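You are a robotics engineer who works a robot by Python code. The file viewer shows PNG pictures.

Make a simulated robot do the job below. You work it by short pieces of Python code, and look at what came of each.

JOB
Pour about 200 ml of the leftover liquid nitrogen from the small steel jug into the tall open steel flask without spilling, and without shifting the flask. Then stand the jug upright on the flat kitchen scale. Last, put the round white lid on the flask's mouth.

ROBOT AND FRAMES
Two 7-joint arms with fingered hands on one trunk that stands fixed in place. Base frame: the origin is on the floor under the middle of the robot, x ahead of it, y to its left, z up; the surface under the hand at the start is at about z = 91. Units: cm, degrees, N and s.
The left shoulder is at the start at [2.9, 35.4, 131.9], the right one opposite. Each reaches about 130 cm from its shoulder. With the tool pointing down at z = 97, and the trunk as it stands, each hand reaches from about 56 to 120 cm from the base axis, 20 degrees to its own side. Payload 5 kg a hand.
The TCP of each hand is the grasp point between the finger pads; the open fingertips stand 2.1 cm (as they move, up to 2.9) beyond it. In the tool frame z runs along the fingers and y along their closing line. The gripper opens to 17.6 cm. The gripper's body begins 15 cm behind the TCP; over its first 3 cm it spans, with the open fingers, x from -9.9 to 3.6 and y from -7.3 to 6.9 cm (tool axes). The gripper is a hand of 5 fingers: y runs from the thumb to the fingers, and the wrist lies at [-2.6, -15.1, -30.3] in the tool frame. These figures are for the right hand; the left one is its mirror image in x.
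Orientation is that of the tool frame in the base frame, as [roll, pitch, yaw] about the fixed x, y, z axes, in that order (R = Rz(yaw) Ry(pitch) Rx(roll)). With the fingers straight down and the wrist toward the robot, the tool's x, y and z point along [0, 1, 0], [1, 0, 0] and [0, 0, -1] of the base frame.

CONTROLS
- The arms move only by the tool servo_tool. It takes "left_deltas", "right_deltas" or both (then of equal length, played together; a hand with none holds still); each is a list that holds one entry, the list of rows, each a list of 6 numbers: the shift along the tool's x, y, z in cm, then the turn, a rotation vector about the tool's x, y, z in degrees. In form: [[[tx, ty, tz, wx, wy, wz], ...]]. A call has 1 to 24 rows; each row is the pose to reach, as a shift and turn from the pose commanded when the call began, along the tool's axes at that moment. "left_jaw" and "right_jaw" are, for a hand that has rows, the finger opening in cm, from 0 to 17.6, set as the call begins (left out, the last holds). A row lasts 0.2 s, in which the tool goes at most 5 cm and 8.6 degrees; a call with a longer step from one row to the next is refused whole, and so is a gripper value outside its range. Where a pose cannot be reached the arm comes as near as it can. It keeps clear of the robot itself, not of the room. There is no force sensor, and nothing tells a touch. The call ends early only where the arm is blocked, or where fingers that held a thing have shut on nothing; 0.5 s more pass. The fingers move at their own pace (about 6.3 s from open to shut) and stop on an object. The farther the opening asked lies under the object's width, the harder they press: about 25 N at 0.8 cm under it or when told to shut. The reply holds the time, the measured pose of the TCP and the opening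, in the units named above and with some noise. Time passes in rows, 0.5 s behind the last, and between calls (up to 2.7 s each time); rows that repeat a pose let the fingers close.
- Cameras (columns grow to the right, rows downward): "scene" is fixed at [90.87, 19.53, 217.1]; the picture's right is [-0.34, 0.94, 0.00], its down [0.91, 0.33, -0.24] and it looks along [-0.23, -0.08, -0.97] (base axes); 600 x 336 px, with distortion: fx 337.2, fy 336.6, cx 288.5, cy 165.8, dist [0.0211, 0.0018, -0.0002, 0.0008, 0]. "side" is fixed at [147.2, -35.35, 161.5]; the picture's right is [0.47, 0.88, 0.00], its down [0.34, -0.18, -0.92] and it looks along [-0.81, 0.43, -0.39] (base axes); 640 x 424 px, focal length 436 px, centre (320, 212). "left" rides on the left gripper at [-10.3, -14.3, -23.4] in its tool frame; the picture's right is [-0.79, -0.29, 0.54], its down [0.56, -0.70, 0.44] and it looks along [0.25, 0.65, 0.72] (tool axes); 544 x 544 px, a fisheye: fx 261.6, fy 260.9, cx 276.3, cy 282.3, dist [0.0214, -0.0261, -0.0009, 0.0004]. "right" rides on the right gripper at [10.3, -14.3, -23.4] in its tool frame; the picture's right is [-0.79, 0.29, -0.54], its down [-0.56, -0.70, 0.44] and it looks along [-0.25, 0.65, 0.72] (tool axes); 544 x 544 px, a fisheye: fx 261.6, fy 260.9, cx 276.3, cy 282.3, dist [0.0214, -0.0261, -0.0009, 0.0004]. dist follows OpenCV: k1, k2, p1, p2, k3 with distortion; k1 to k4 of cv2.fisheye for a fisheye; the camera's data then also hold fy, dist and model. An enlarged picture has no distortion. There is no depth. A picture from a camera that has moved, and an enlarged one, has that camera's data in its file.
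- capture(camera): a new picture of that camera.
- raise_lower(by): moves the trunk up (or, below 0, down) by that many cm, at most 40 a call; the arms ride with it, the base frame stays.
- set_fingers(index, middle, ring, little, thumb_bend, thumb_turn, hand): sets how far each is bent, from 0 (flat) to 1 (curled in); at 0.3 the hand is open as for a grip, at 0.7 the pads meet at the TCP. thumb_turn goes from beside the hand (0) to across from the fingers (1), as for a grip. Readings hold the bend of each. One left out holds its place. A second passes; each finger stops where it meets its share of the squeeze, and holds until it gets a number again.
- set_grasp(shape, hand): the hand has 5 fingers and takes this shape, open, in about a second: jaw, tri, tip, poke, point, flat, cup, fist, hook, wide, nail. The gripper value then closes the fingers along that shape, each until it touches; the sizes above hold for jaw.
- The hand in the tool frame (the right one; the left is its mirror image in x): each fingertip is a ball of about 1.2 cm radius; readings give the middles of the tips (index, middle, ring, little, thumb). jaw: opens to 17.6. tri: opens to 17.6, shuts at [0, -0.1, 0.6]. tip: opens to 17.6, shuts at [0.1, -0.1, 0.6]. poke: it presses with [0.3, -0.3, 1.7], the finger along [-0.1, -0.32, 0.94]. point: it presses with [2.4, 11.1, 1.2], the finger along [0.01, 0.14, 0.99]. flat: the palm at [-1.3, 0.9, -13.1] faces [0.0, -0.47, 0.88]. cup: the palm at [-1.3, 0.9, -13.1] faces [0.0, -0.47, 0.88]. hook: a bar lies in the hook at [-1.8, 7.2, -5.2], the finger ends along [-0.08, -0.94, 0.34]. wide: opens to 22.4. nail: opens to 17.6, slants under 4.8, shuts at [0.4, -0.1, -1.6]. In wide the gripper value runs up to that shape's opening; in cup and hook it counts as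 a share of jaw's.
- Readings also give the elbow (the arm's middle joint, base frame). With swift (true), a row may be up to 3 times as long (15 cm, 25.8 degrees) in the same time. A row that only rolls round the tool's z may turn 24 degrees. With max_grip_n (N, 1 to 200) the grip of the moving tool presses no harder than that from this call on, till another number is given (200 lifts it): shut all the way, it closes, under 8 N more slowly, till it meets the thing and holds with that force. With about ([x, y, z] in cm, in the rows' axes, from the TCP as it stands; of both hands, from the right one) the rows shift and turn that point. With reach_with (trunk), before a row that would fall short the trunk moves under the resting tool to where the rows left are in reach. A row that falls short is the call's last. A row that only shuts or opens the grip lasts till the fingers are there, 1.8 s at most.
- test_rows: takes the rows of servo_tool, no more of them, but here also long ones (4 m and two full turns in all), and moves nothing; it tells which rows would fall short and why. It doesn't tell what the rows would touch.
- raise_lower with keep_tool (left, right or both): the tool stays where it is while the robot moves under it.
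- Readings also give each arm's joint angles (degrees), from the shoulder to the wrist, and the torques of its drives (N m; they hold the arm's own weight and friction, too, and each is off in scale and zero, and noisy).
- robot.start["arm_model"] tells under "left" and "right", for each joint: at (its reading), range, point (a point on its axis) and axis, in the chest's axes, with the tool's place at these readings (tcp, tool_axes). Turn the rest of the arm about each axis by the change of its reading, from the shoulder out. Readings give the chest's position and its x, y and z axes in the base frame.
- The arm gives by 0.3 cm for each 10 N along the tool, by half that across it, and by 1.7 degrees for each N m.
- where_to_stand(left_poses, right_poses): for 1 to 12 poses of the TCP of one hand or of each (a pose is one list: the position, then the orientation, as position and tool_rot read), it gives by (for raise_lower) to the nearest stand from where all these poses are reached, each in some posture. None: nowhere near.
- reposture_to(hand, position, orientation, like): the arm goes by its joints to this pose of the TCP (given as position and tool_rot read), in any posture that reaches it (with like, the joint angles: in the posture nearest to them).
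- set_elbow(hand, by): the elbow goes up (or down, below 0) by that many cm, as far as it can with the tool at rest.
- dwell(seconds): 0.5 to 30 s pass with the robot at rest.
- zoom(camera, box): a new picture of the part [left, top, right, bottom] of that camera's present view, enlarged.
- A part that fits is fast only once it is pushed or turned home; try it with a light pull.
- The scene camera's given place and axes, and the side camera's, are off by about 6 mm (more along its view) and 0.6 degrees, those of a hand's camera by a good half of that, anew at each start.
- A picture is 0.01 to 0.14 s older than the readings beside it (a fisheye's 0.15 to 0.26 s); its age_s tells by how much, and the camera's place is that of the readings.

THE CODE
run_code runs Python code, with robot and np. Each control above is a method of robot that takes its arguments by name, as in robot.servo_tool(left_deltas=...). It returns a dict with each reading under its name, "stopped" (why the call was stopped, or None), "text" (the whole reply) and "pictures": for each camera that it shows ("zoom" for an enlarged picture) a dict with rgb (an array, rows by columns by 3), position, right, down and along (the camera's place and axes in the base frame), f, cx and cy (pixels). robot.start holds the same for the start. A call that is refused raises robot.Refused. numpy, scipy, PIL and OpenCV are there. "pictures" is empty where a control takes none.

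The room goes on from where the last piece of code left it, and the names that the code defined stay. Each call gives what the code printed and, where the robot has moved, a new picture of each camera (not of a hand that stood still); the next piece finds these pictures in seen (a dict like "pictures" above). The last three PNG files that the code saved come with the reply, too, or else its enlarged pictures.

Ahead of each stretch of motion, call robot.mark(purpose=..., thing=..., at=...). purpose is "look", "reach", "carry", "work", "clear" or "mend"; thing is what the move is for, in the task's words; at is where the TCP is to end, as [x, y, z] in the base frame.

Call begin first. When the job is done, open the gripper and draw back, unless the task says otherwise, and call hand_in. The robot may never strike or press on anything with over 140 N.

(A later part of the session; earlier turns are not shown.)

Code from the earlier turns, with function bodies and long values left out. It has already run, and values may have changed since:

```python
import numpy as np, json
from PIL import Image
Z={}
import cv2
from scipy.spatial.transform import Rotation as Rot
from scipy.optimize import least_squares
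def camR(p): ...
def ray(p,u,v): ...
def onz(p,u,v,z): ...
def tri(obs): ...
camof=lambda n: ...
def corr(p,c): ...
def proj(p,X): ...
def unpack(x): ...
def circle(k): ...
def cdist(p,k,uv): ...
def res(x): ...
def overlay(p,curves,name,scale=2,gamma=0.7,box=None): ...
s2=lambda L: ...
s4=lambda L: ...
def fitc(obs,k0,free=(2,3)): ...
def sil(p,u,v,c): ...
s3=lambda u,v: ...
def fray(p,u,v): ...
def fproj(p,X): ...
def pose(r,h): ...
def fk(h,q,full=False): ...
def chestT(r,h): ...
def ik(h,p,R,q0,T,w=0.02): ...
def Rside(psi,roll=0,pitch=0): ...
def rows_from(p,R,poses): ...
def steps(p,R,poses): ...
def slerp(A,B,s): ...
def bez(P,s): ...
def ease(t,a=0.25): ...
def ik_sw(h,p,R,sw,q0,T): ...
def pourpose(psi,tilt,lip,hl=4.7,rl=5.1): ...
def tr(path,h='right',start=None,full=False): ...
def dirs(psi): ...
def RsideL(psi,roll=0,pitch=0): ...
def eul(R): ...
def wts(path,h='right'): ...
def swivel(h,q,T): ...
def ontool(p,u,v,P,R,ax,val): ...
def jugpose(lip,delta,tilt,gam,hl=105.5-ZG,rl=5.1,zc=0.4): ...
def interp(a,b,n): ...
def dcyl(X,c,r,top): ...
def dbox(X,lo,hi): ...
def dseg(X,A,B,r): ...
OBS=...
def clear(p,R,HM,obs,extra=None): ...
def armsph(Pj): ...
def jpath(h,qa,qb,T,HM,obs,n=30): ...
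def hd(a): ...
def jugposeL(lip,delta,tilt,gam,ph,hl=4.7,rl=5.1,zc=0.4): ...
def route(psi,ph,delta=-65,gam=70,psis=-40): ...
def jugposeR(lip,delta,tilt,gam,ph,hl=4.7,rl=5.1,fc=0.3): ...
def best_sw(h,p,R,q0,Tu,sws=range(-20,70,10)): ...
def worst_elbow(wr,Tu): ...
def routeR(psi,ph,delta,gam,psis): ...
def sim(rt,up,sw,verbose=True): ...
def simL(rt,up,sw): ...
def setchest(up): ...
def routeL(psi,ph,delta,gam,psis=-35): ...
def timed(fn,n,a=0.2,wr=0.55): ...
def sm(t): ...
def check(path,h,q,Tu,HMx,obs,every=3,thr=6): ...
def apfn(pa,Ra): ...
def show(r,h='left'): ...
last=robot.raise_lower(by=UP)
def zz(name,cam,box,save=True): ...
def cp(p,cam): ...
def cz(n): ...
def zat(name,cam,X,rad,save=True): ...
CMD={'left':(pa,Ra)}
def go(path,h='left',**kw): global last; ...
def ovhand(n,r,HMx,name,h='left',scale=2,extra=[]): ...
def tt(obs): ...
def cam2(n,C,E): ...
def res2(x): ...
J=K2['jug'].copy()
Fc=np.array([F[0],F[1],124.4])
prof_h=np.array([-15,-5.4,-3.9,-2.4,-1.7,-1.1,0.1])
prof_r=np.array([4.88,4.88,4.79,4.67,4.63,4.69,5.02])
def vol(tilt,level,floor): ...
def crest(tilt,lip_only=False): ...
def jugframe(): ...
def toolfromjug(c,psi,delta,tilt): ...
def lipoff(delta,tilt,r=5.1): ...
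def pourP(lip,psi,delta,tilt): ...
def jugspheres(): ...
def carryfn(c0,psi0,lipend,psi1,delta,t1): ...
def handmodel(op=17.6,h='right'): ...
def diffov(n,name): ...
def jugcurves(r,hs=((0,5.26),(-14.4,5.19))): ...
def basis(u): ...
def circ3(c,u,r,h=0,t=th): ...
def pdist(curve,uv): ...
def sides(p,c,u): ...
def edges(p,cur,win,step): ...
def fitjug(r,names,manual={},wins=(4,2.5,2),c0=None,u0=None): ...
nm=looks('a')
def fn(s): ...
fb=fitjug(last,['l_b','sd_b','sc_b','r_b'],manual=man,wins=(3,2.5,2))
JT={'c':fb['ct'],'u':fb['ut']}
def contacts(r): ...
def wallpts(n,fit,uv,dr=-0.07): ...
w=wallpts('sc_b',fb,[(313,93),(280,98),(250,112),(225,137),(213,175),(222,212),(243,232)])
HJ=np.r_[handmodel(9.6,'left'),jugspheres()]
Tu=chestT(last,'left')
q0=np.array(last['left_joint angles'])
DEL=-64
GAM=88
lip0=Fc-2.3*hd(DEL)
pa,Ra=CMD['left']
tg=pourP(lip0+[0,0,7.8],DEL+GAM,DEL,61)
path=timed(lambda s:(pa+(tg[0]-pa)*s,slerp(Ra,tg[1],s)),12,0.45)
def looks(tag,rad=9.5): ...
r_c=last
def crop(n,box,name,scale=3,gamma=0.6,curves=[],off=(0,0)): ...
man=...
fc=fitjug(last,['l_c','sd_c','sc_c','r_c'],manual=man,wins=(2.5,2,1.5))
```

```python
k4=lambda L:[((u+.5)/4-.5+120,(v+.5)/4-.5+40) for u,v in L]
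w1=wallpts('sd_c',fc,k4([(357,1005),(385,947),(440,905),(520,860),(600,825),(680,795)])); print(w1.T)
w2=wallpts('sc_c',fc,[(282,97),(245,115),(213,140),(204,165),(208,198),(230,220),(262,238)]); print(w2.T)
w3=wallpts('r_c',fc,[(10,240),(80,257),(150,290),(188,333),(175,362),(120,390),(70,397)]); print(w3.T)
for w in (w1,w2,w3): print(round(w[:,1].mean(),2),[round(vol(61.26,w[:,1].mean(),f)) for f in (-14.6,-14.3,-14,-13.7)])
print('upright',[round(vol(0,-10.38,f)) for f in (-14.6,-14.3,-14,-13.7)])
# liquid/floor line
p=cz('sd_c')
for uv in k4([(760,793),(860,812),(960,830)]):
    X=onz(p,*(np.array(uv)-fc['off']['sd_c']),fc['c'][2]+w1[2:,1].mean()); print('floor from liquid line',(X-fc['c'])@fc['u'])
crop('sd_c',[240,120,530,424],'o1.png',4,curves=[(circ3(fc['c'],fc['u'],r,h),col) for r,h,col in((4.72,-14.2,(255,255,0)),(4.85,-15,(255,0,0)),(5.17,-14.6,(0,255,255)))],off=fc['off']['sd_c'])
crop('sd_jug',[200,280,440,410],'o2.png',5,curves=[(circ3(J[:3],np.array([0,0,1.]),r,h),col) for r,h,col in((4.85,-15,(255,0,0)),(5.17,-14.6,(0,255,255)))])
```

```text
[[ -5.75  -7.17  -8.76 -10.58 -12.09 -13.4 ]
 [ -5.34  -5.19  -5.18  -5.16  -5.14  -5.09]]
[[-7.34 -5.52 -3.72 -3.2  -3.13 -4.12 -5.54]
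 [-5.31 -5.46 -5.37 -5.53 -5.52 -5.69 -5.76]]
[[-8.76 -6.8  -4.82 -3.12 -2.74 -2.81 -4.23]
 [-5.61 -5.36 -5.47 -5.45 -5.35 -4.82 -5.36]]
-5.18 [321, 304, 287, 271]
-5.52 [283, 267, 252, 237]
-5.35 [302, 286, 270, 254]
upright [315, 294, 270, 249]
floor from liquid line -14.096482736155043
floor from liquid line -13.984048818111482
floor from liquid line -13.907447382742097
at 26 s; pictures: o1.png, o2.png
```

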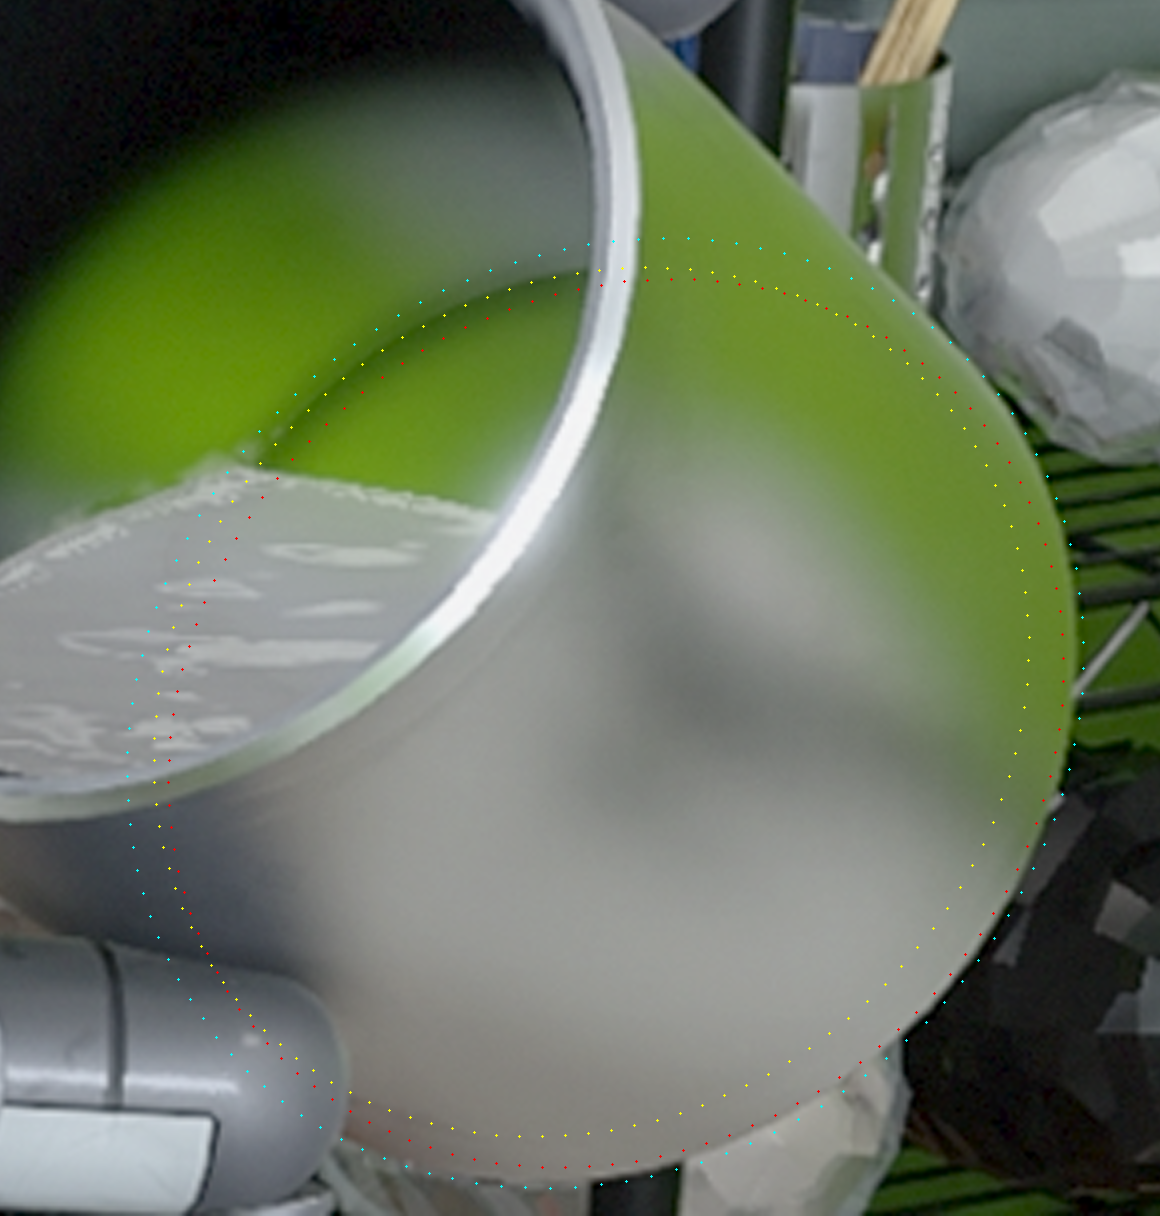

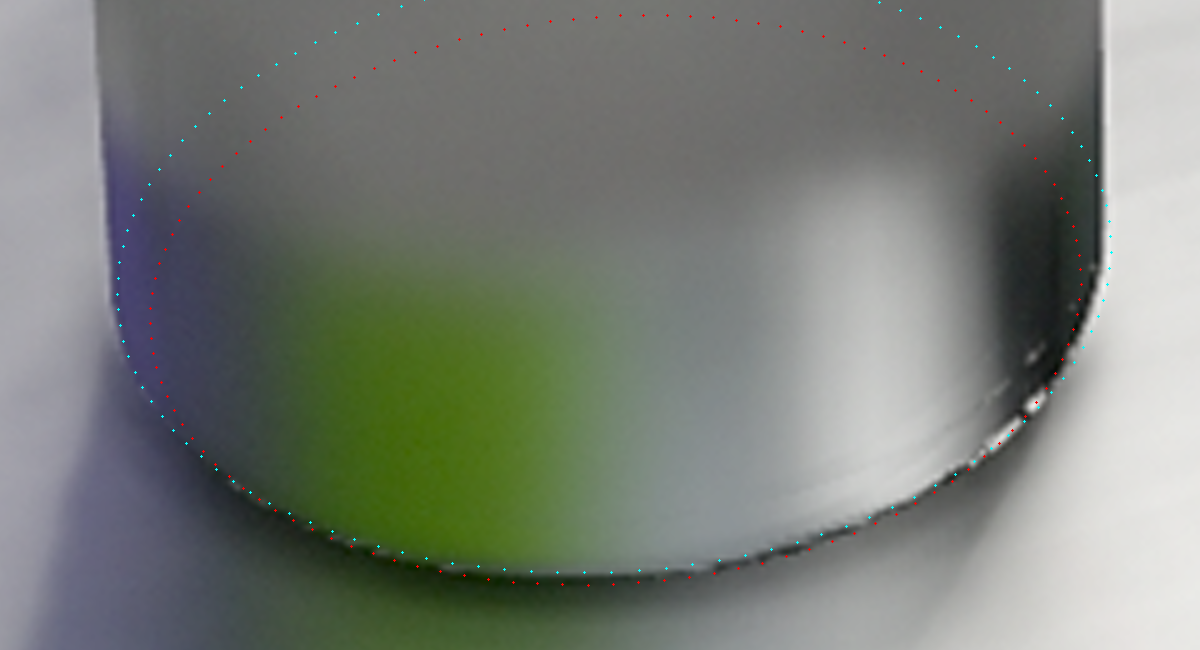

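```python
FLOOR=-14.35
print('V0',round(vol(0,-10.38,FLOOR)),{t:round(vol(t,crest(t),FLOOR)) for t in (66,67,76,77,78,79,80,81,82)})
JT={'c':fc['ct'],'u':fc['ut']}; HJ=np.r_[handmodel(9.9,'left'),jugspheres()]
CMD['left']=pose(last,'left'); pa,Ra=CMD['left']; Tu=chestT(last,'left'); q0=np.array(last['left_joint angles'])
lipz=lambda t:float(np.interp(t,[55,61,66,72,78,85],[9,7.8,7.3,6.9,6.6,6.2]))
def PP(t): return pourP(lip0+[0,0,lipz(t)],DEL+GAM,DEL,t)
ts=[61.3+(78.7-61.3)*ease(i/24,0.15) for i in range(1,25)]
path=[PP(t) for t in ts]; print([x.max() for x in steps(pa,Ra,path)])
check(path,'left',q0,Tu,HJ,OBS,every=0)
r=go(path)
ims=[r['pictures']['left']['rgb'][200:544,200:480], r['pictures']['side']['rgb'][80:252,330:470]]
Image.fromarray(np.concatenate([cv2.resize(ims[0],(560,688),interpolation=cv2.INTER_CUBIC),cv2.resize(ims[1],(560,688),interpolation=cv2.INTER_CUBIC)],1)).save('o1.png')
nm=looks('d'); r_d=last
def fit2(nm,prev):
    P,R=pose(last,'left'); man={n:proj(cz(n),circ3(P+R@JT['c'],R@JT['u'],5.26))[::40]+o for n,o in zip(nm[:3],list(prev['off'].values())[:3])}
    return fitjug(last,nm,manual=man,wins=(4,2.5,2,1.5))
fd=fit2(nm,fc)
```

```text
V0 297 {66: 311, 67: 291, 76: 138, 77: 125, 78: 112, 79: 100, 80: 88, 81: 77, 82: 66}
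[np.float64(0.20261783931043775), np.float64(0.852941176470606)]
clearance {'flask': (1.3, 10), 'fhandle': (5.6, 22)}
t 31.7 stopped None
  position [61.16, 38.26, 135.01]
  tool_rot [98.4, 7.0, 154.0]
  opening 9.17
  bend [0.5, 0.5, 0.53, 0.52, 0.49, 1.0]
  fingertips [[-0.98, 5.64, 0.77], [1.84, 5.66, 0.71], [4.87, 5.18, 0.03], [7.53, 5.49, -2.12], [-0.16, -6.46, 0.52]]
  joint angles [13.3, 11.3, -44.1, 114.7, -109.6, -100.4, 62.4]
  joint torques [40.72, -5.34, 8.71, 33.06, -6.56, 4.81, -0.3]
  elbow [15.9, 42.65, 108.2]
  chest [2.32, 0.07, 155.82]
  err [ 0.04 -0.12  0.06] [ 0.02 -0.08  0.45]
["left joints allow a turn about the tool's z of: [160.0, -70.0]"]
Traceback (most recent call last):
  File "code48", line 12, in <module>
    ims=[r['pictures']['left']['rgb'][200:544,200:480], r['pictures']['side']['rgb'][80:252,330:470]]
         ~~~~~~~~~~~~~^^^^^^^^
KeyError: 'left'
at 32 s; pictures: scene, left, side
```

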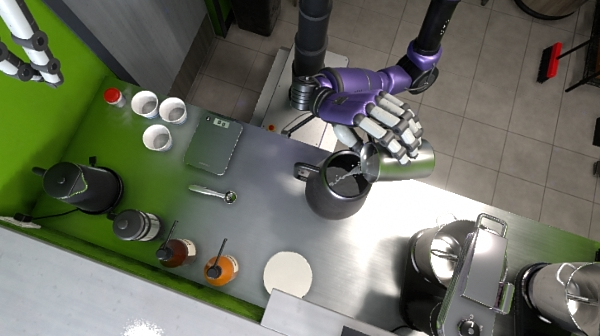

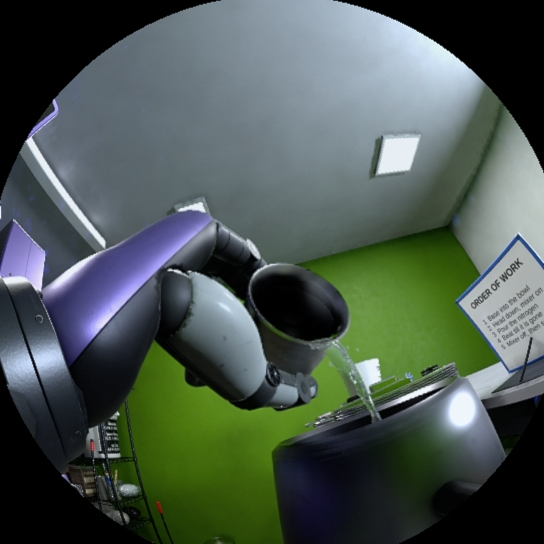

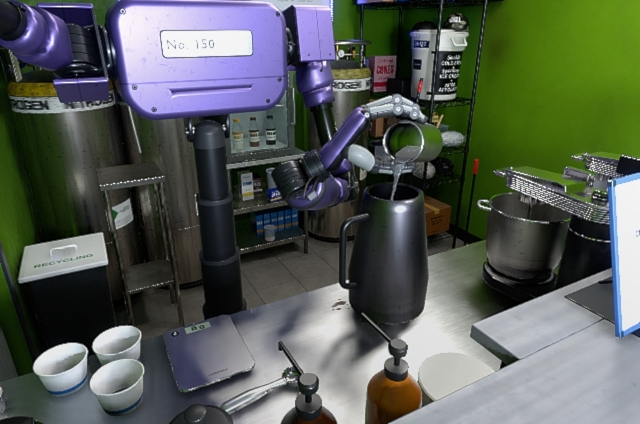

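```python
nm=looks('d'); r_d=last
def fit2(nm,prev):
    P,R=pose(last,'left'); man={n:proj(cz(n),circ3(P+R@JT['c'],R@JT['u'],5.26))[::40]+o for n,o in zip(nm[:3],list(prev['off'].values())[:3])}
    return fitjug(last,nm,manual=man,wins=(4,2.5,2,1.5))
fd=fit2(nm,fc)
from scipy.optimize import brentq
def levelcurve(fit,V):
    c,u=fit['c'],fit['u']; t=np.degrees(np.arccos(u[2])); lv=brentq(lambda l:vol(t,l,FLOOR)-V,-20,5)
    dn=np.array([0,0,-1.])+u*u[2]; dn/=np.linalg.norm(dn); w=np.cross(u,dn); L=[]
    for h in np.linspace(FLOOR,0.1,30):
        r=np.interp(h,prof_h,prof_r)-0.07; x=(h*u[2]-lv)/(-dn[2])
        if abs(x)<r:
            y=np.sqrt(r*r-x*x)
            for k in (np.linspace(-1,1,20) if h==FLOOR else (-1,1)): L.append(c+h*u+x*dn+k*y*w)
    return np.array(L)
crop('sd_d',[130,130,430,400],'o1.png',4,curves=[(levelcurve(fd,V),col) for V,col in((97,(255,0,0)),(137,(255,255,0)),(177,(0,255,255)))]+[(circ3(fd['c'],fd['u'],5.26),(255,0,0)),(circ3(fd['c'],fd['u'],4.72,-14.3),(255,0,255))],off=fd['off']['sd_d'])
zat('sc_stream','scene',Fc+[0,0,2],10)
```

```text
rim [ 63.78  32.5  136.04] tilt 78.41 heading -63.9 | tool c [-4.97 -0.16 -4.05] u angles [  0.92 -37.67] med res 0.47 {'l_d': array([-0.13, -0.12]), 'sd_d': array([-0.99,  3.92]), 'sc_d': array([-1.49, -4.06]), 'r_d': array([-7.27,  3.42])}
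at 39 s; pictures: fit.png, o1.png, sc_stream.png
```

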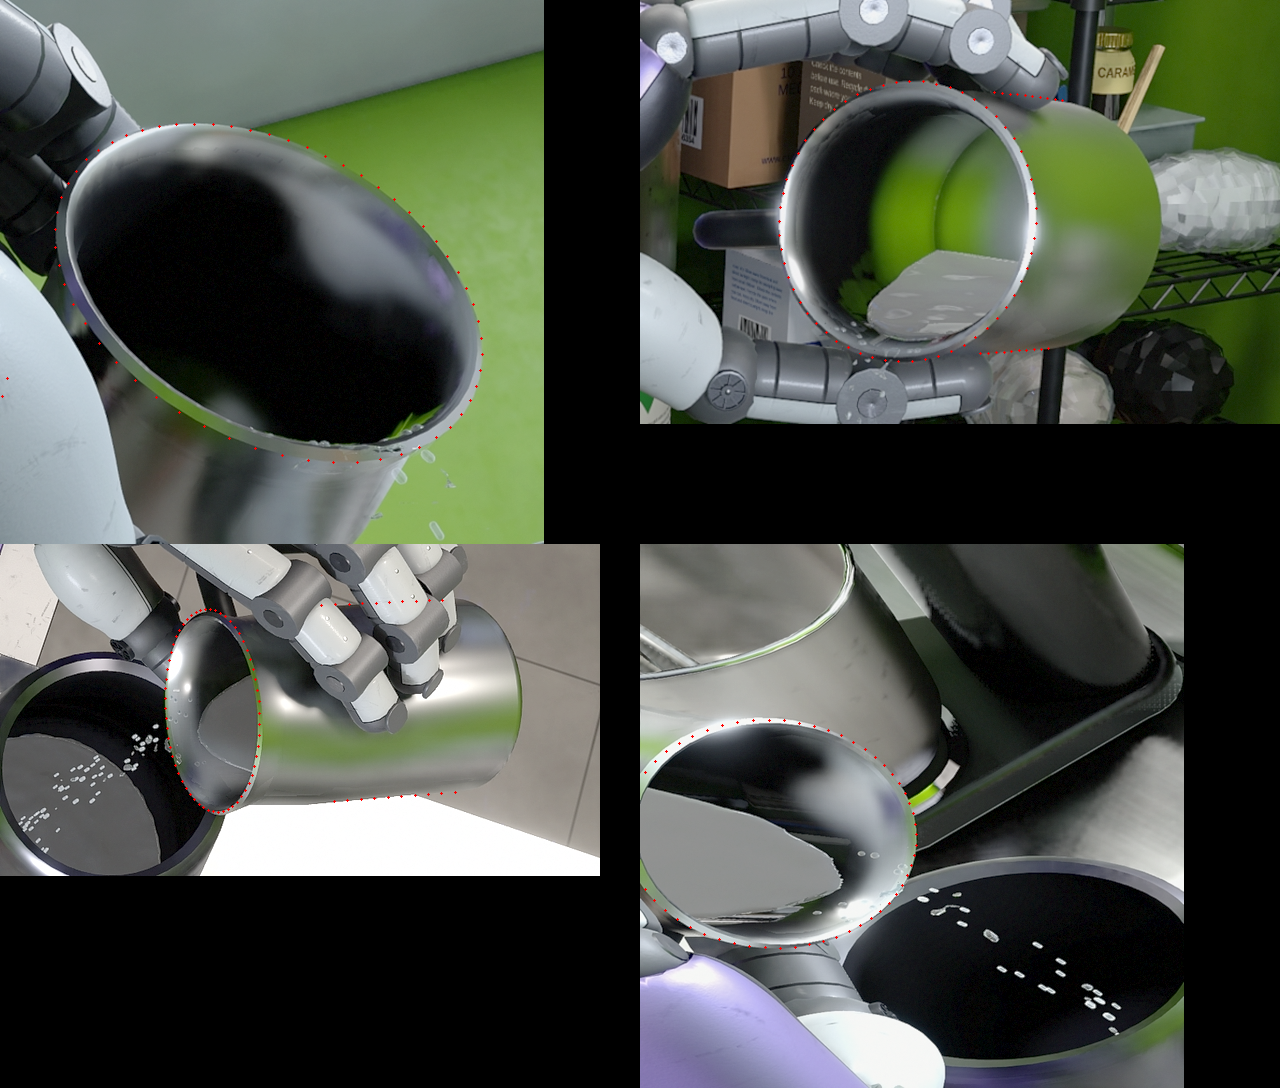

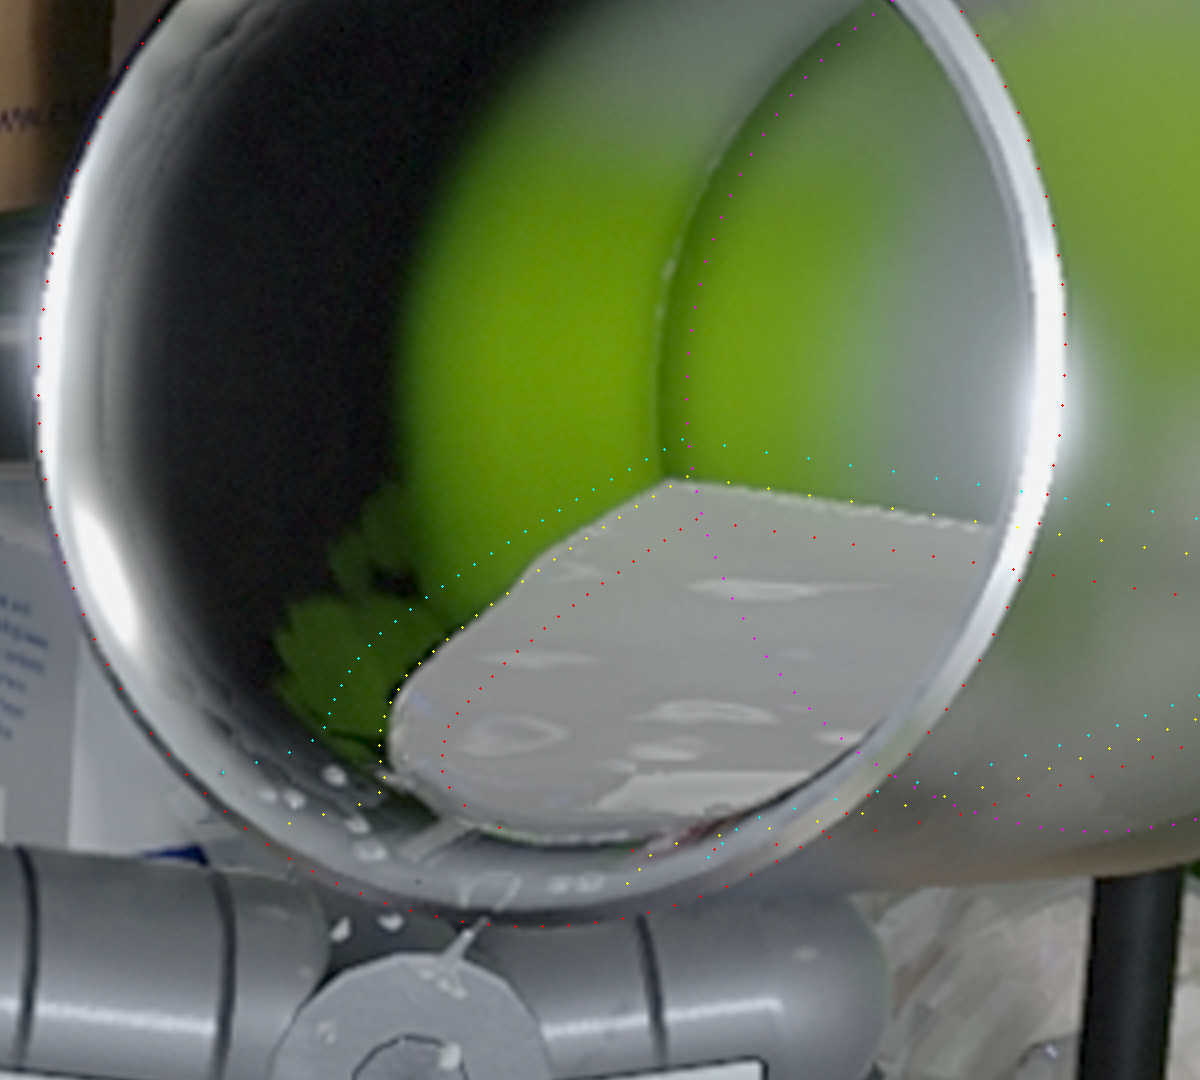

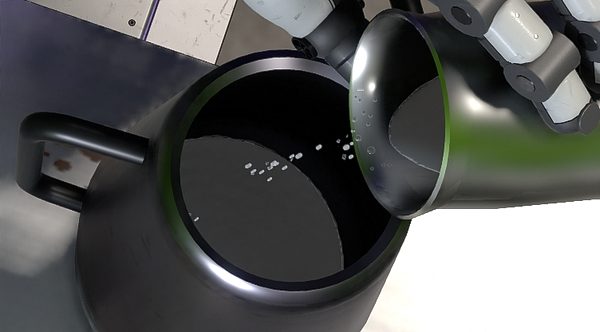

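```python
_sides=sides
def sides(p,c,u):
    v=p['position']-c; v=v-u*(u@v); v/=np.linalg.norm(v); w=np.cross(u,v); a=np.radians(np.linspace(-75,75,120))
    return _sides(p,c,u)+[c-14.62*u+5.12*(np.outer(np.cos(a),v)+np.outer(np.sin(a),w))]
def refit(r,nm,prev):
    man={n:proj(cz(n),circ3(prev['c'],prev['u'],5.26))[::40]+prev['off'][n] for n in nm}
    return fitjug(r,nm,manual=man,wins=(5,4,2.5,2,1.5),c0=prev['c'],u0=prev['u'])
def floorh(n,fit,uv,r=4.72):
    return least_squares(lambda x:pdist(proj(cz(n),circ3(fit['c'],fit['u'],r,x[0]))+fit['off'][n],np.array(uv)),[-14.]).x
fc2=refit(r_c,['l_c','sd_c','sc_c'],fc)
print('floor c',floorh('sd_c',fc2,k4([(760,765),(820,702),(900,648),(980,612),(1050,594)])))
fd2=refit(r_d,['l_d','sd_d','sc_d'],fd)
kd=lambda L:[((u+.5)/4-.5+130,(v+.5)/4-.5+130) for u,v in L]
print('floor d',floorh('sd_d',fd2,kd([(666,460),(663,380),(676,280),(718,175),(780,90),(850,25)])))
def tiltof(f): return float(np.degrees(np.arccos(f['u'][2])))
for n,f,uv in (('sd_c',fc2,k4([(385,947),(440,905),(520,860),(600,825),(680,795)])),('sd_d',fd2,kd([(390,735),(410,675),(460,628),(540,557),(600,520),(660,485)]))):
    w=wallpts(n,f,uv); print(n,w.T,[round(vol(tiltof(f),w[:,1].mean(),fl)) for fl in (-14.6,-14.3,-14,-13.7)])
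```

```text
rim [ 62.77  33.83 136.48] tilt 61.24 heading -64.5 | tool c [-4.87 -0.19 -4.1 ] u angles [  0.69 -37.19] med res 0.29 {'l_c': array([ 0.07, -0.27]), 'sd_c': array([-2.69,  7.77]), 'sc_c': array([-2.63, -0.05])}
floor c [-14.29]
rim [ 63.68  32.44 136.03] tilt 78.22 heading -62.9 | tool c [-4.91 -0.18 -4.14] u angles [  1.16 -36.68] med res 0.32 {'l_d': array([ 4.23, -1.08]), 'sd_d': array([1.33, 4.18]), 'sc_d': array([1.02, 0.53])}
floor d [-14.4]
sd_c [[ -7.22  -8.82 -10.64 -12.16 -13.47]
 [ -5.21  -5.21  -5.19  -5.16  -5.12]] [322, 305, 288, 272]
sd_d [[ -3.87  -5.81  -7.74 -10.57 -12.46 -14.29]
 [ -4.65  -4.59  -4.59  -4.53  -4.56  -4.59]] [137, 131, 124, 118]
at 39 s; pictures: fit.png
```

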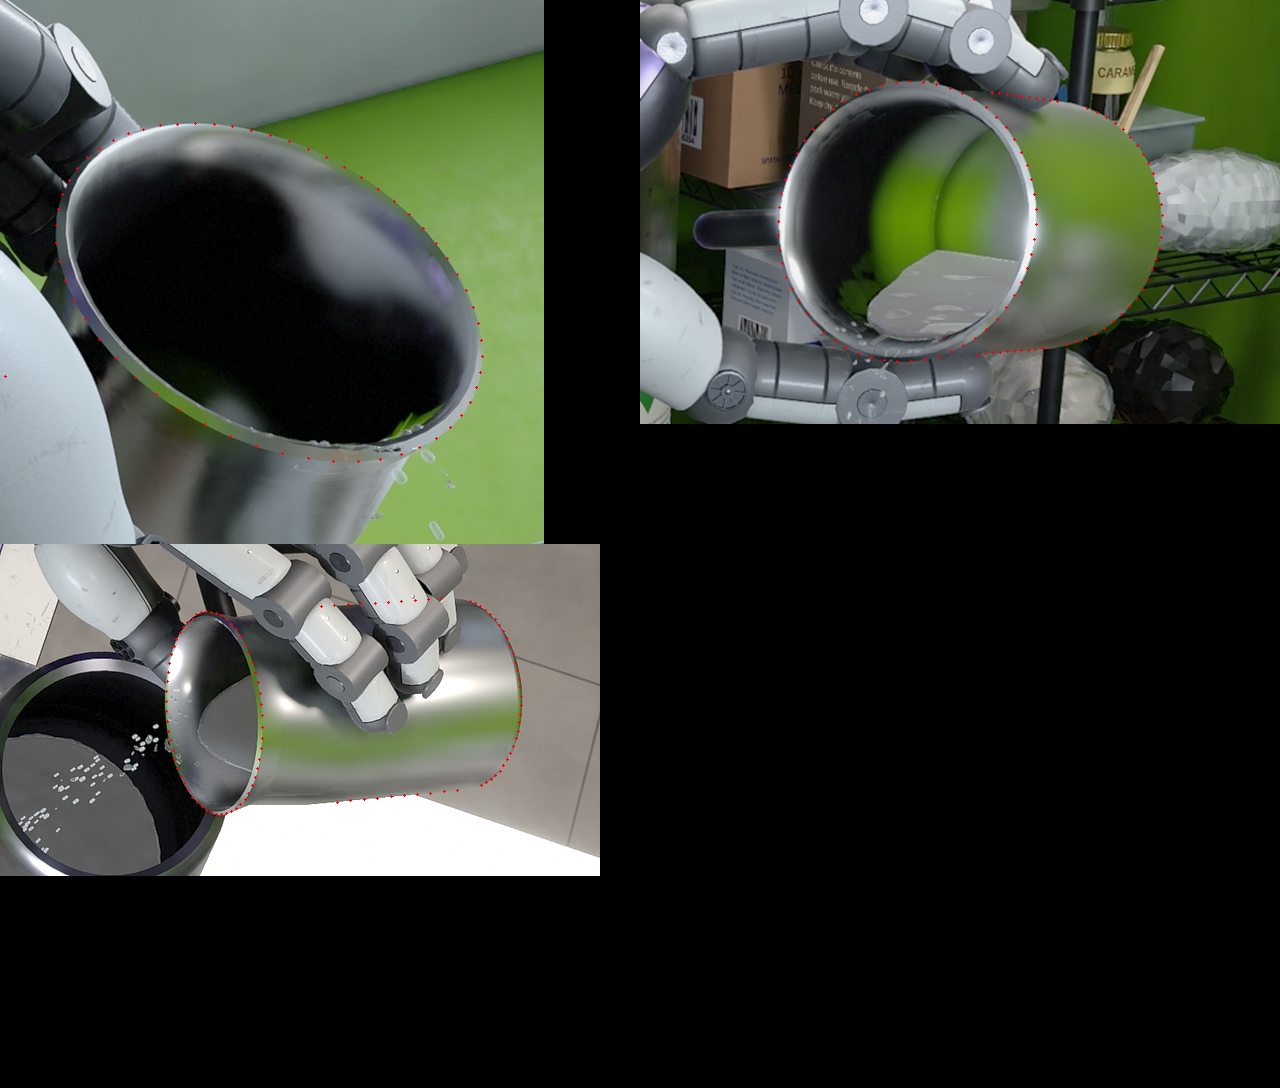

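```python
P_,R_=pose(last,'left'); zat('sd_e','side',P_+R_@(JT['c']-5*JT['u']),8.5,False)
print({k:(Z['sd_e'][k],Z['sd_d'][k]) for k in('f','cx','cy')})
def floorline(n,fit,Vg):
    # liquid edge along the jug's floor, as seen by the side camera -> volume
    p=cz(n); c,u=fit['c'],fit['u']; uv=proj(p,levelcurve(fit,Vg)[:20])+fit['off'][list(fit['off'])[1]]
    im=p['rgb'].astype(float); sat=(im[...,1]-im[...,2])/(im[...,1]+1); x0=uv[:,0].min(); out=[]
    for x in np.arange(int(x0)+12,int(x0)+44,4):
        o=np.argsort(uv[:,0]); y0=int(np.interp(x,uv[o,0],uv[o,1])); col=sat[y0-16:y0+17,x-1:x+2].mean(1); mid=(col[:4].mean()+col[-4:].mean())/2
        j=np.where(col<mid)[0][0]; y=y0-16+j-(mid-col[j])/(col[j-1]-col[j])
        o_,d=ray(p,*(np.array([x,y])-fit['off'][list(fit['off'])[1]])); X=o_+d*((c+FLOOR*u-o_)@u)/(d@u); out.append(X[2]-c[2])
    return np.round(out,2),round(vol(tiltof(fit),np.median(out),FLOOR),1)
print(floorline('sd_c',fc2,300)); print(floorline('sd_d',fd2,130)); print(floorline('sd_e',fd2,125))
crop('sd_e',[130,130,430,400],'o1.png',4,curves=[(levelcurve(fd2,V),col) for V,col in((105,(255,0,0)),(132,(255,255,0)))]+[(circ3(fd2['c'],fd2['u'],5.26),(255,0,0))],off=fd2['off']['sd_d'])
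```

```text
{'f': (2810.9, 2810.9), 'cx': (-269.6, -269.6), 'cy': (672.7, 672.7)}
(array([-5.21, -5.21, -5.21, -5.21, -5.21, -5.21, -5.22, -5.2 ]), 304.1)
(array([-4.5 , -4.5 , -4.49, -4.5 , -4.49, -4.49, -4.5 , -4.5 ]), 140.4)
(array([-4.6 , -4.59, -4.6 , -4.6 , -4.59, -4.6 , -4.59, -4.59]), 130.6)
at 42 s; pictures: o1.png
```

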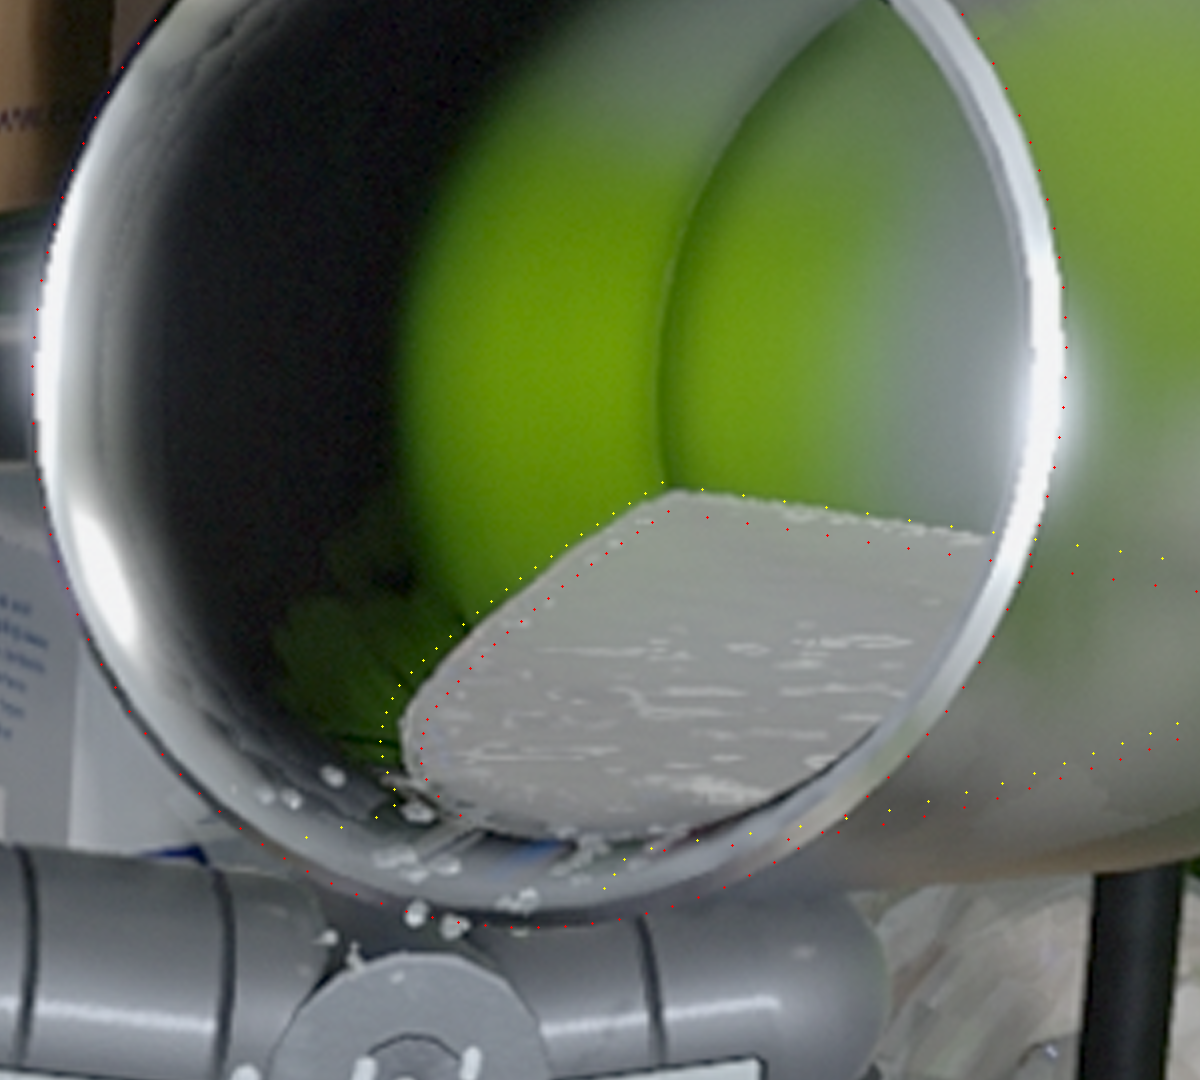

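```python
ts=[78.7+3.2*sm(i/4) for i in range(1,5)]+[81.9]*9+[81.9-(81.9-66)*ease(i/11,0.4) for i in range(1,12)]
path=[PP(t) for t in ts]
check(path,'left',np.array(last['left_joint angles']),Tu,HJ,OBS,every=0)
go(path)
nm=looks('f'); r_f=last
ff=fit2(nm[:3],fd2)
print(floorline('sd_f',ff,103))
crop('sd_f',[130,130,430,400],'o1.png',4,curves=[(levelcurve(ff,V),col) for V,col in((85,(255,0,0)),(105,(255,255,0)),(125,(0,255,255)))]+[(circ3(ff['c'],ff['u'],5.26),(255,0,0))],off=ff['off']['sd_f'])
```

```text
clearance {'flask': (1.3, 18), 'fhandle': (4.8, 3)}
t 49.9 stopped None
  position [60.94, 38.94, 134.02]
  tool_rot [106.3, 17.2, 155.4]
  opening 9.16
  bend [0.5, 0.5, 0.53, 0.52, 0.49, 1.0]
  fingertips [[-0.98, 5.64, 0.77], [1.84, 5.66, 0.71], [4.76, 5.24, -0.03], [7.53, 5.49, -2.12], [-0.16, -6.46, 0.52]]
  joint angles [13.6, 7.7, -41.8, 116.1, -106.7, -104.2, 69.0]
  joint torques [40.19, -4.05, 8.26, 31.94, -6.61, 5.61, -0.35]
  elbow [16.49, 39.87, 107.9]
  chest [2.29, 0.09, 155.82]
  err [ 0.13 -0.06  0.03] [ 0.06 -0.35  0.23]
["left joints allow a turn about the tool's z of: [90.0, -60.0]"]
rim [ 63.23  33.39 136.47] tilt 65.35 heading -63.6 | tool c [-4.92 -0.15 -4.22] u angles [  1.23 -36.99] med res 0.38 {'l_f': array([ 0.48, -1.04]), 'sd_f': array([1.03, 4.1 ]), 'sc_f': array([ 2.16, -0.55])}
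(array([-6.65, -6.68, -6.69, -6.68, -6.67, -6.67, -6.69, -6.7 ]), 112.5)
at 50 s; pictures: scene, left, side, fit.png, o1.png
```

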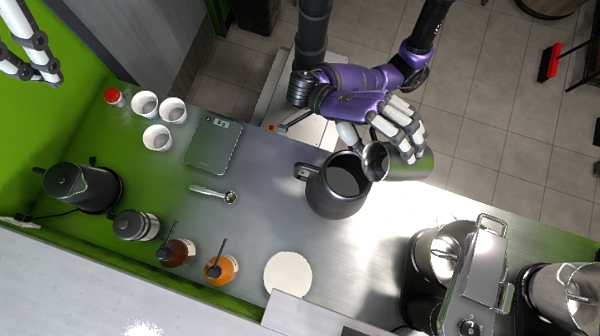

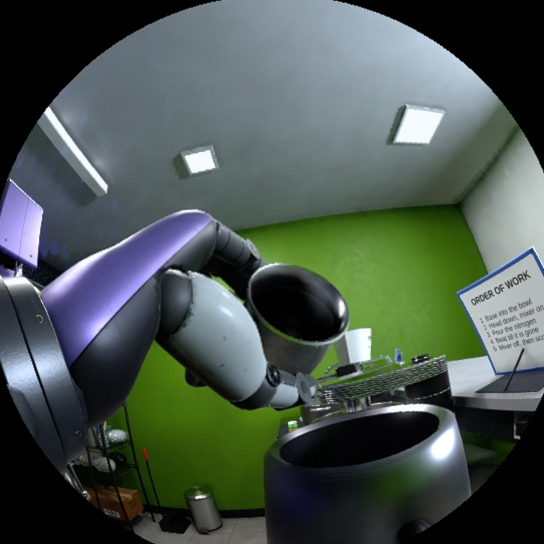

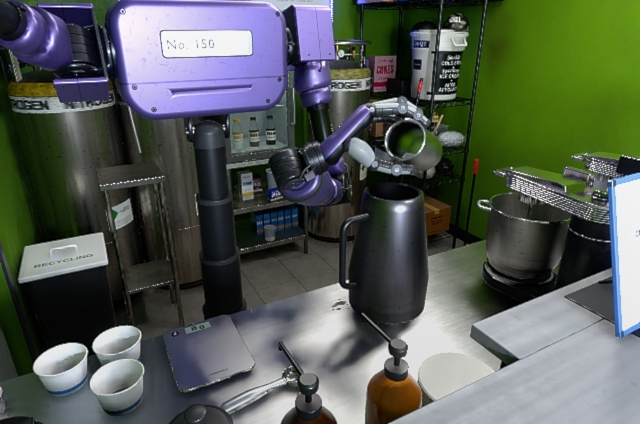

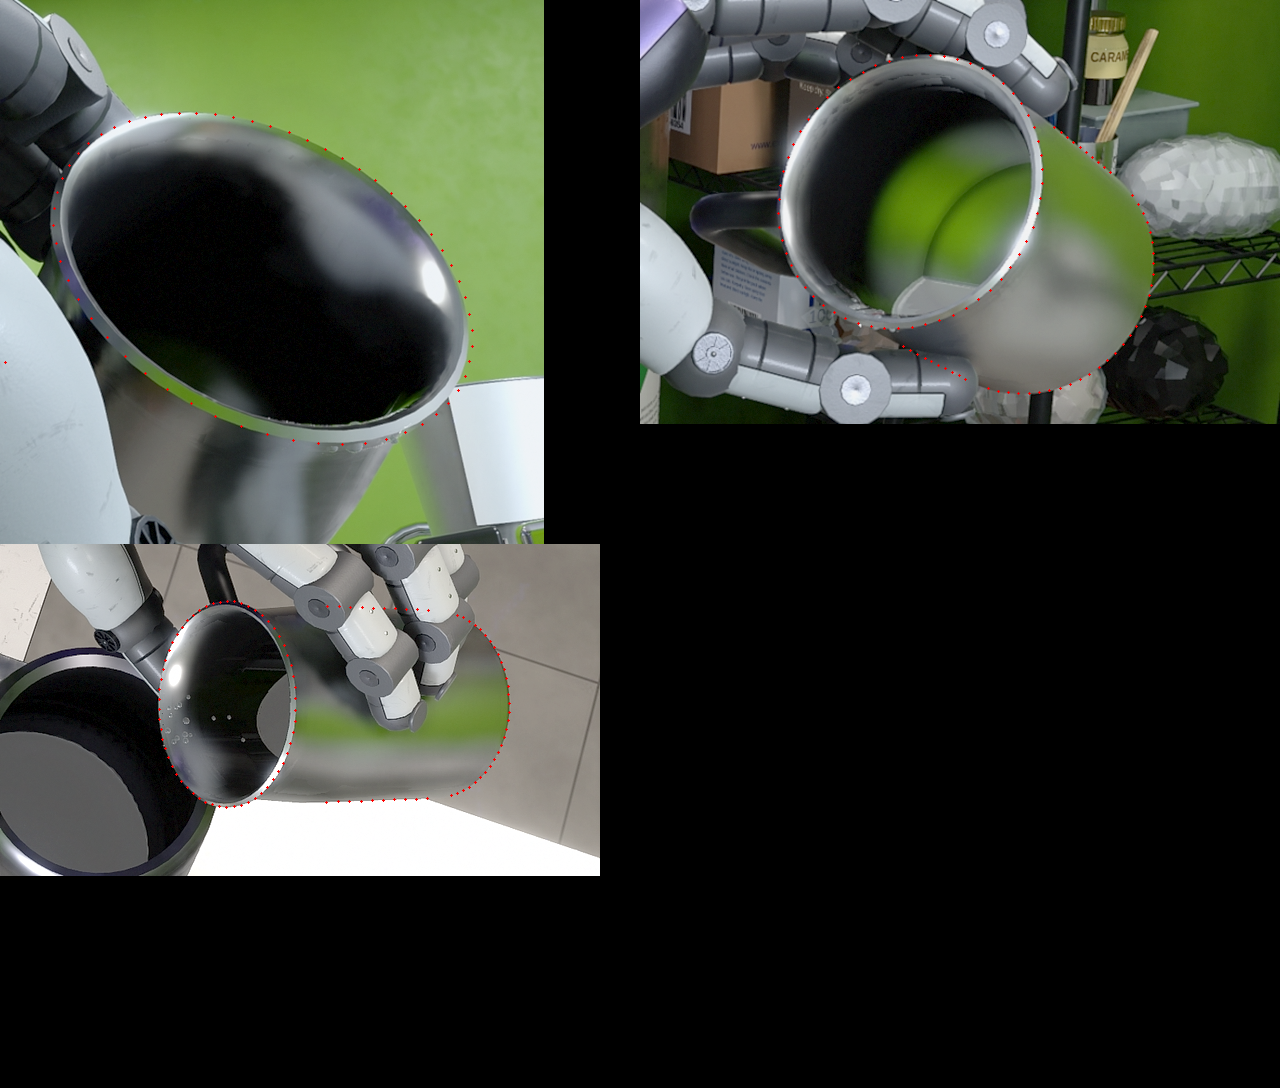

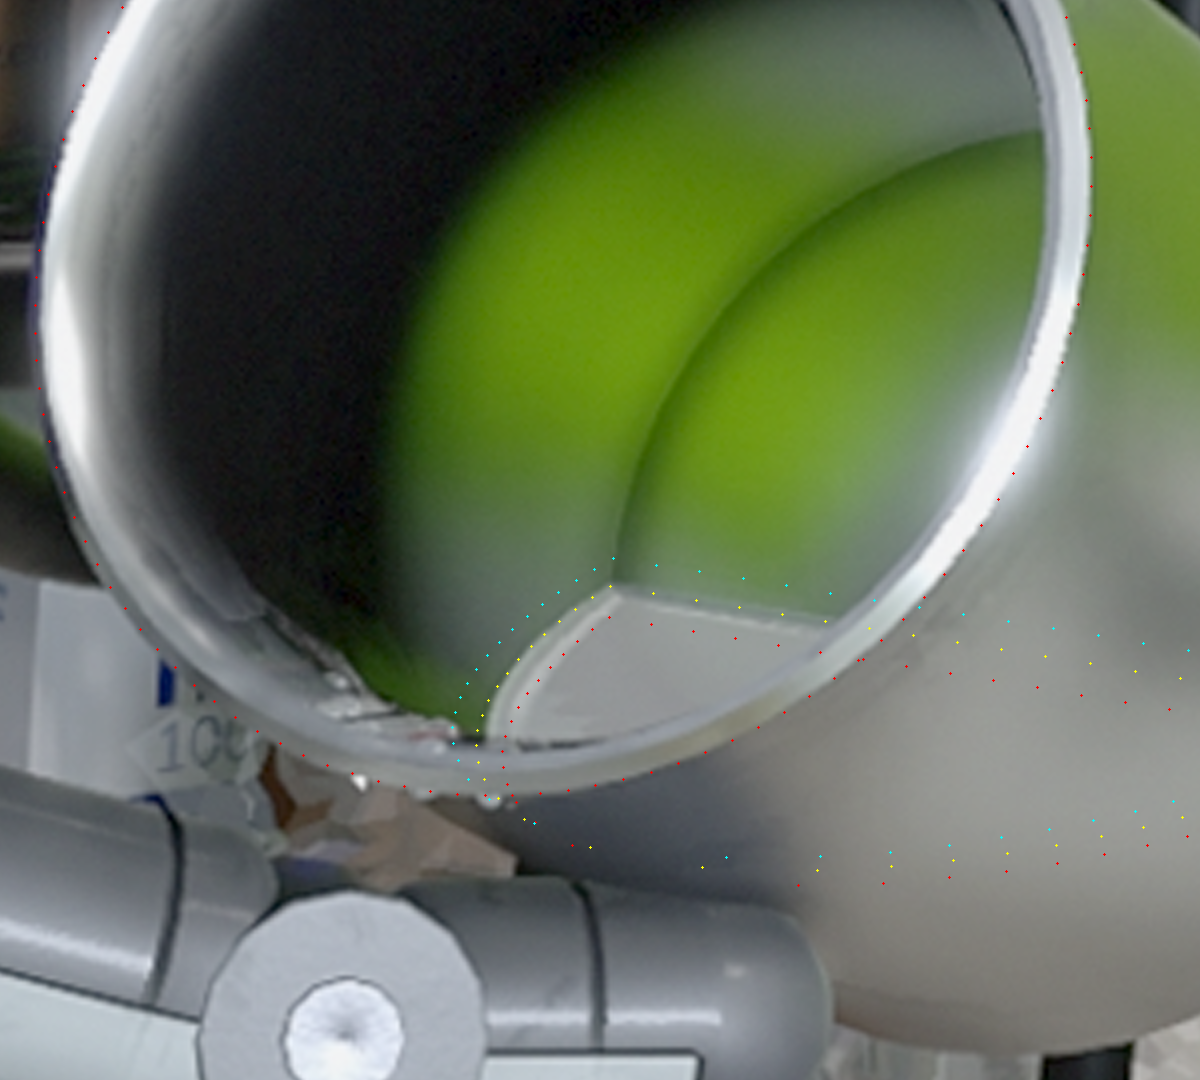

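```python
JT={'c':ff['ct'],'u':ff['ut']}; HJ=np.r_[handmodel(9.9,'left'),jugspheres()]
sc=np.array([onz(cz(n),u,v,92.88) for n,uv in [('sc_scale',[(252,18),(440,76),(342,315),(153,250)]),('r_scale',[(345,448),(95,350),(318,24),(512,117)])] for u,v in uv]); print(sc.mean(0),sc.min(0),sc.max(0))
SC=np.array([sc.mean(0)[0]+1.0,sc.mean(0)[1],92.88+15.01]); PSS=-25
CMD['left']=pose(last,'left'); pa,Ra=CMD['left']; c0=pa+Ra@JT['c']; Tu=chestT(last,'left'); q0=np.array(last['left_joint angles'])
R00=toolfromjug(c0,DEL+GAM,DEL,65.35)[1]; dR=Rot.from_matrix(R00.T@Ra).as_rotvec(); print(np.degrees(dR))
def fn(s):
    c=bez([c0,c0+[0,-3,14],[63,-2,152],SC+[0,0,26],SC+[0,0,2.5]],s); ps=DEL+GAM+(PSS-DEL-GAM)*sm(s*1.25)
    R=toolfromjug(c,ps,ps-GAM,65.35*(1-sm(s*1.08)))[1]@Rot.from_rotvec(dR*(1-sm(s*3))).as_matrix()
    return c-R@JT['c'],R
path=timed(fn,24,0.3); print([x.max() for x in steps(pa,Ra,path)])
check(path,'left',q0,Tu,HJ,OBS,every=3)
print([round(min(clear(p,R,HJ,OBS).values()),1) for p,R in path])
print(tr(path,'left'))
```

```text
[ 62.61 -19.93  92.88] [ 51.41 -28.49  92.88] [ 73.92 -11.4   92.88]
[-0.64  0.42 -0.51]
[np.float64(5.320095922467948), np.float64(6.87061419708453)]
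2 [ 61.   37.5 137.2] [  16.    6.  -42.  118. -107. -103.   65.] 0.0 [ 20.  38. 108.] [ 46.   8. 131.]
5 [ 61.9  29.9 141.4] [  19.   -2.  -46.  121. -105. -102.   64.] 0.0 [ 22.  31. 109.] [ 43.   2. 138.]
8 [ 63.3  17.4 141.3] [  19.  -12.  -52.  120.  -98. -103.   72.] 0.0 [ 22.  23. 111.] [ 38.  -6. 144.]
11 [ 64.2   4.5 137.4] [  16.  -18.  -55.  117.  -87. -102.   84.] 0.0 [ 19.  17. 112.] [ 35. -11. 145.]
14 [ 64.3  -7.6 130. ] [ 11. -22. -56. 112. -75. -98.  98.] 0.0 [ 14.  14. 112.] [ 34. -15. 142.]
17 [ 64.1 -17.  117.9] [  6. -23. -56. 101. -68. -91. 116.] 0.0 [ 10.  13. 111.] [ 34. -20. 133.]
20 [ 64.1 -19.7 107.5] [  4. -21. -56.  91. -67. -85. 128.] 0.0 [  9.  14. 111.] [ 34. -22. 123.]
23 [ 64.1 -19.9 103.9] [  4. -20. -56.  88. -67. -84. 132.] 0.0 [  9.  15. 110.] [ 34. -22. 120.]
clearance {'counter': (4.1, 23), 'flask': (1.8, 0), 'scale': (2.4, 23), 'chest': (0.5, 18)}
[1.8, 2.9, 4.7, 6.6, 7.3, 7.8, 8.0, 7.6, 7.6, 9.7, 10.6, 12.0, 11.2, 12.3, 13.1, 13.1, 13.3, 13.5, 12.3, 8.8, 6.0, 4.0, 2.8, 2.4]
every row is in reach
at 50 s; pictures: scene, side
```

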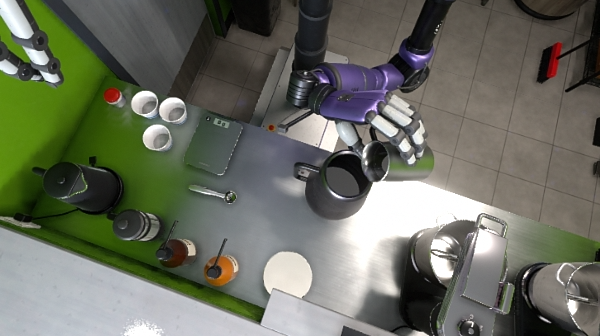

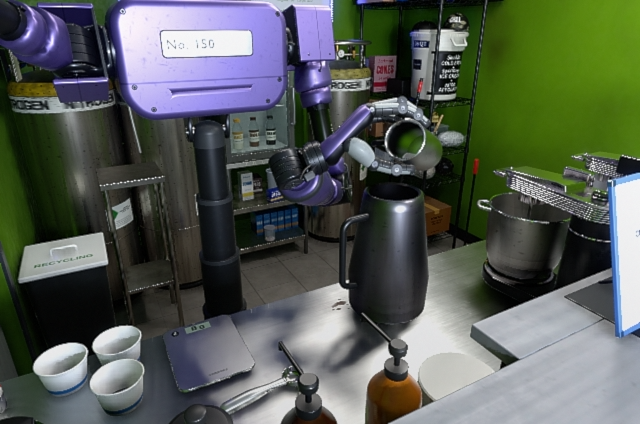

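```python
PSS=-33
def fn(s):
    c=bez([c0,c0+[0,-3,12],[63,0,146],SC+[0,1,22],SC+[0,0,6]],s); ps=DEL+GAM+(PSS-DEL-GAM)*sm(s*1.2)
    R=toolfromjug(c,ps,ps-GAM,65.35*(1-sm(s*1.05)))[1]@Rot.from_rotvec(dR*(1-sm(s*3))).as_matrix()
    return c-R@JT['c'],R
path=timed(fn,24,0.28); st=[x.max() for x in steps(pa,Ra,path)]; print(st)
check(path,'left',q0,Tu,HJ,OBS,every=0)
cl=[round(min(clear(p,R,HJ,OBS).values()),1) for p,R in path]; print(cl)
t=tr(path,'left'); print(t)
if t.startswith('every') and st[0]<4.98 and st[1]<8.5 and min(cl[3:])>3:
    robot.mark(purpose='carry',thing='small steel jug',at=[float(v) for v in toolfromjug(SC,PSS,0,0)[0]])
    go(path)
    P_,R_=pose(last,'left'); m=P_+R_@(JT['c']-7.5*JT['u'])
    zat('l_g','left',P_+R_@JT['c'],6.8,False); zat('sd_g','side',m,11,False); zat('sc_g','scene',m,10.5,False); zat('r_g','right',m,9,False)
    fg=fitjug(last,['l_g','sd_g','sc_g','r_g'],wins=(6,4,2.5,2,1.5)); r_g=last
```

```text
[np.float64(4.582352978637767), np.float64(6.505405270925434)]
clearance {'flask': (1.8, 0), 'scale': (5.9, 23), 'chest': (2.2, 20)}
[1.8, 2.9, 4.4, 5.9, 5.9, 5.9, 5.5, 4.8, 4.4, 6.6, 6.9, 8.4, 7.8, 8.6, 10.4, 11.0, 11.4, 13.2, 13.5, 12.0, 9.4, 7.5, 6.3, 5.9]
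every row is in reach
t 55.2 stopped None
  position [63.95, -19.88, 107.26]
  tool_rot [177.8, 52.9, 144.3]
  opening 9.19
  bend [0.49, 0.49, 0.52, 0.52, 0.48, 1.0]
  fingertips [[-1.03, 5.81, 0.73], [1.92, 5.79, 0.67], [4.76, 5.24, -0.03], [7.53, 5.49, -2.12], [-0.13, -6.39, 0.53]]
  joint angles [37.4, -5.0, -85.0, 96.3, -27.2, -106.7, 149.4]
  joint torques [44.36, -25.65, 18.18, 31.91, -8.13, -0.13, -0.52]
  elbow [32.22, 27.38, 116.66]
  chest [2.26, -0.07, 155.87]
  err [-0.17  0.04 -0.17] [ 0.13  0.01 -0.02]
["left joints allow a turn about the tool's z of: [250.0, -60.0]"]
rim [ 64.1  -19.5  113.22] tilt 0.10 heading 164.4 | tool c [-4.7   0.54 -3.65] u angles [  1.3  -37.16] med res 0.43 {'l_g': array([-0.7,  5.5]), 'sd_g': array([-10.  ,  -8.96]), 'sc_g': array([  0.21, -13.13]), 'r_g': array([-1.5 , 19.62])}
at 55 s; pictures: scene, left, side, fit.png
```

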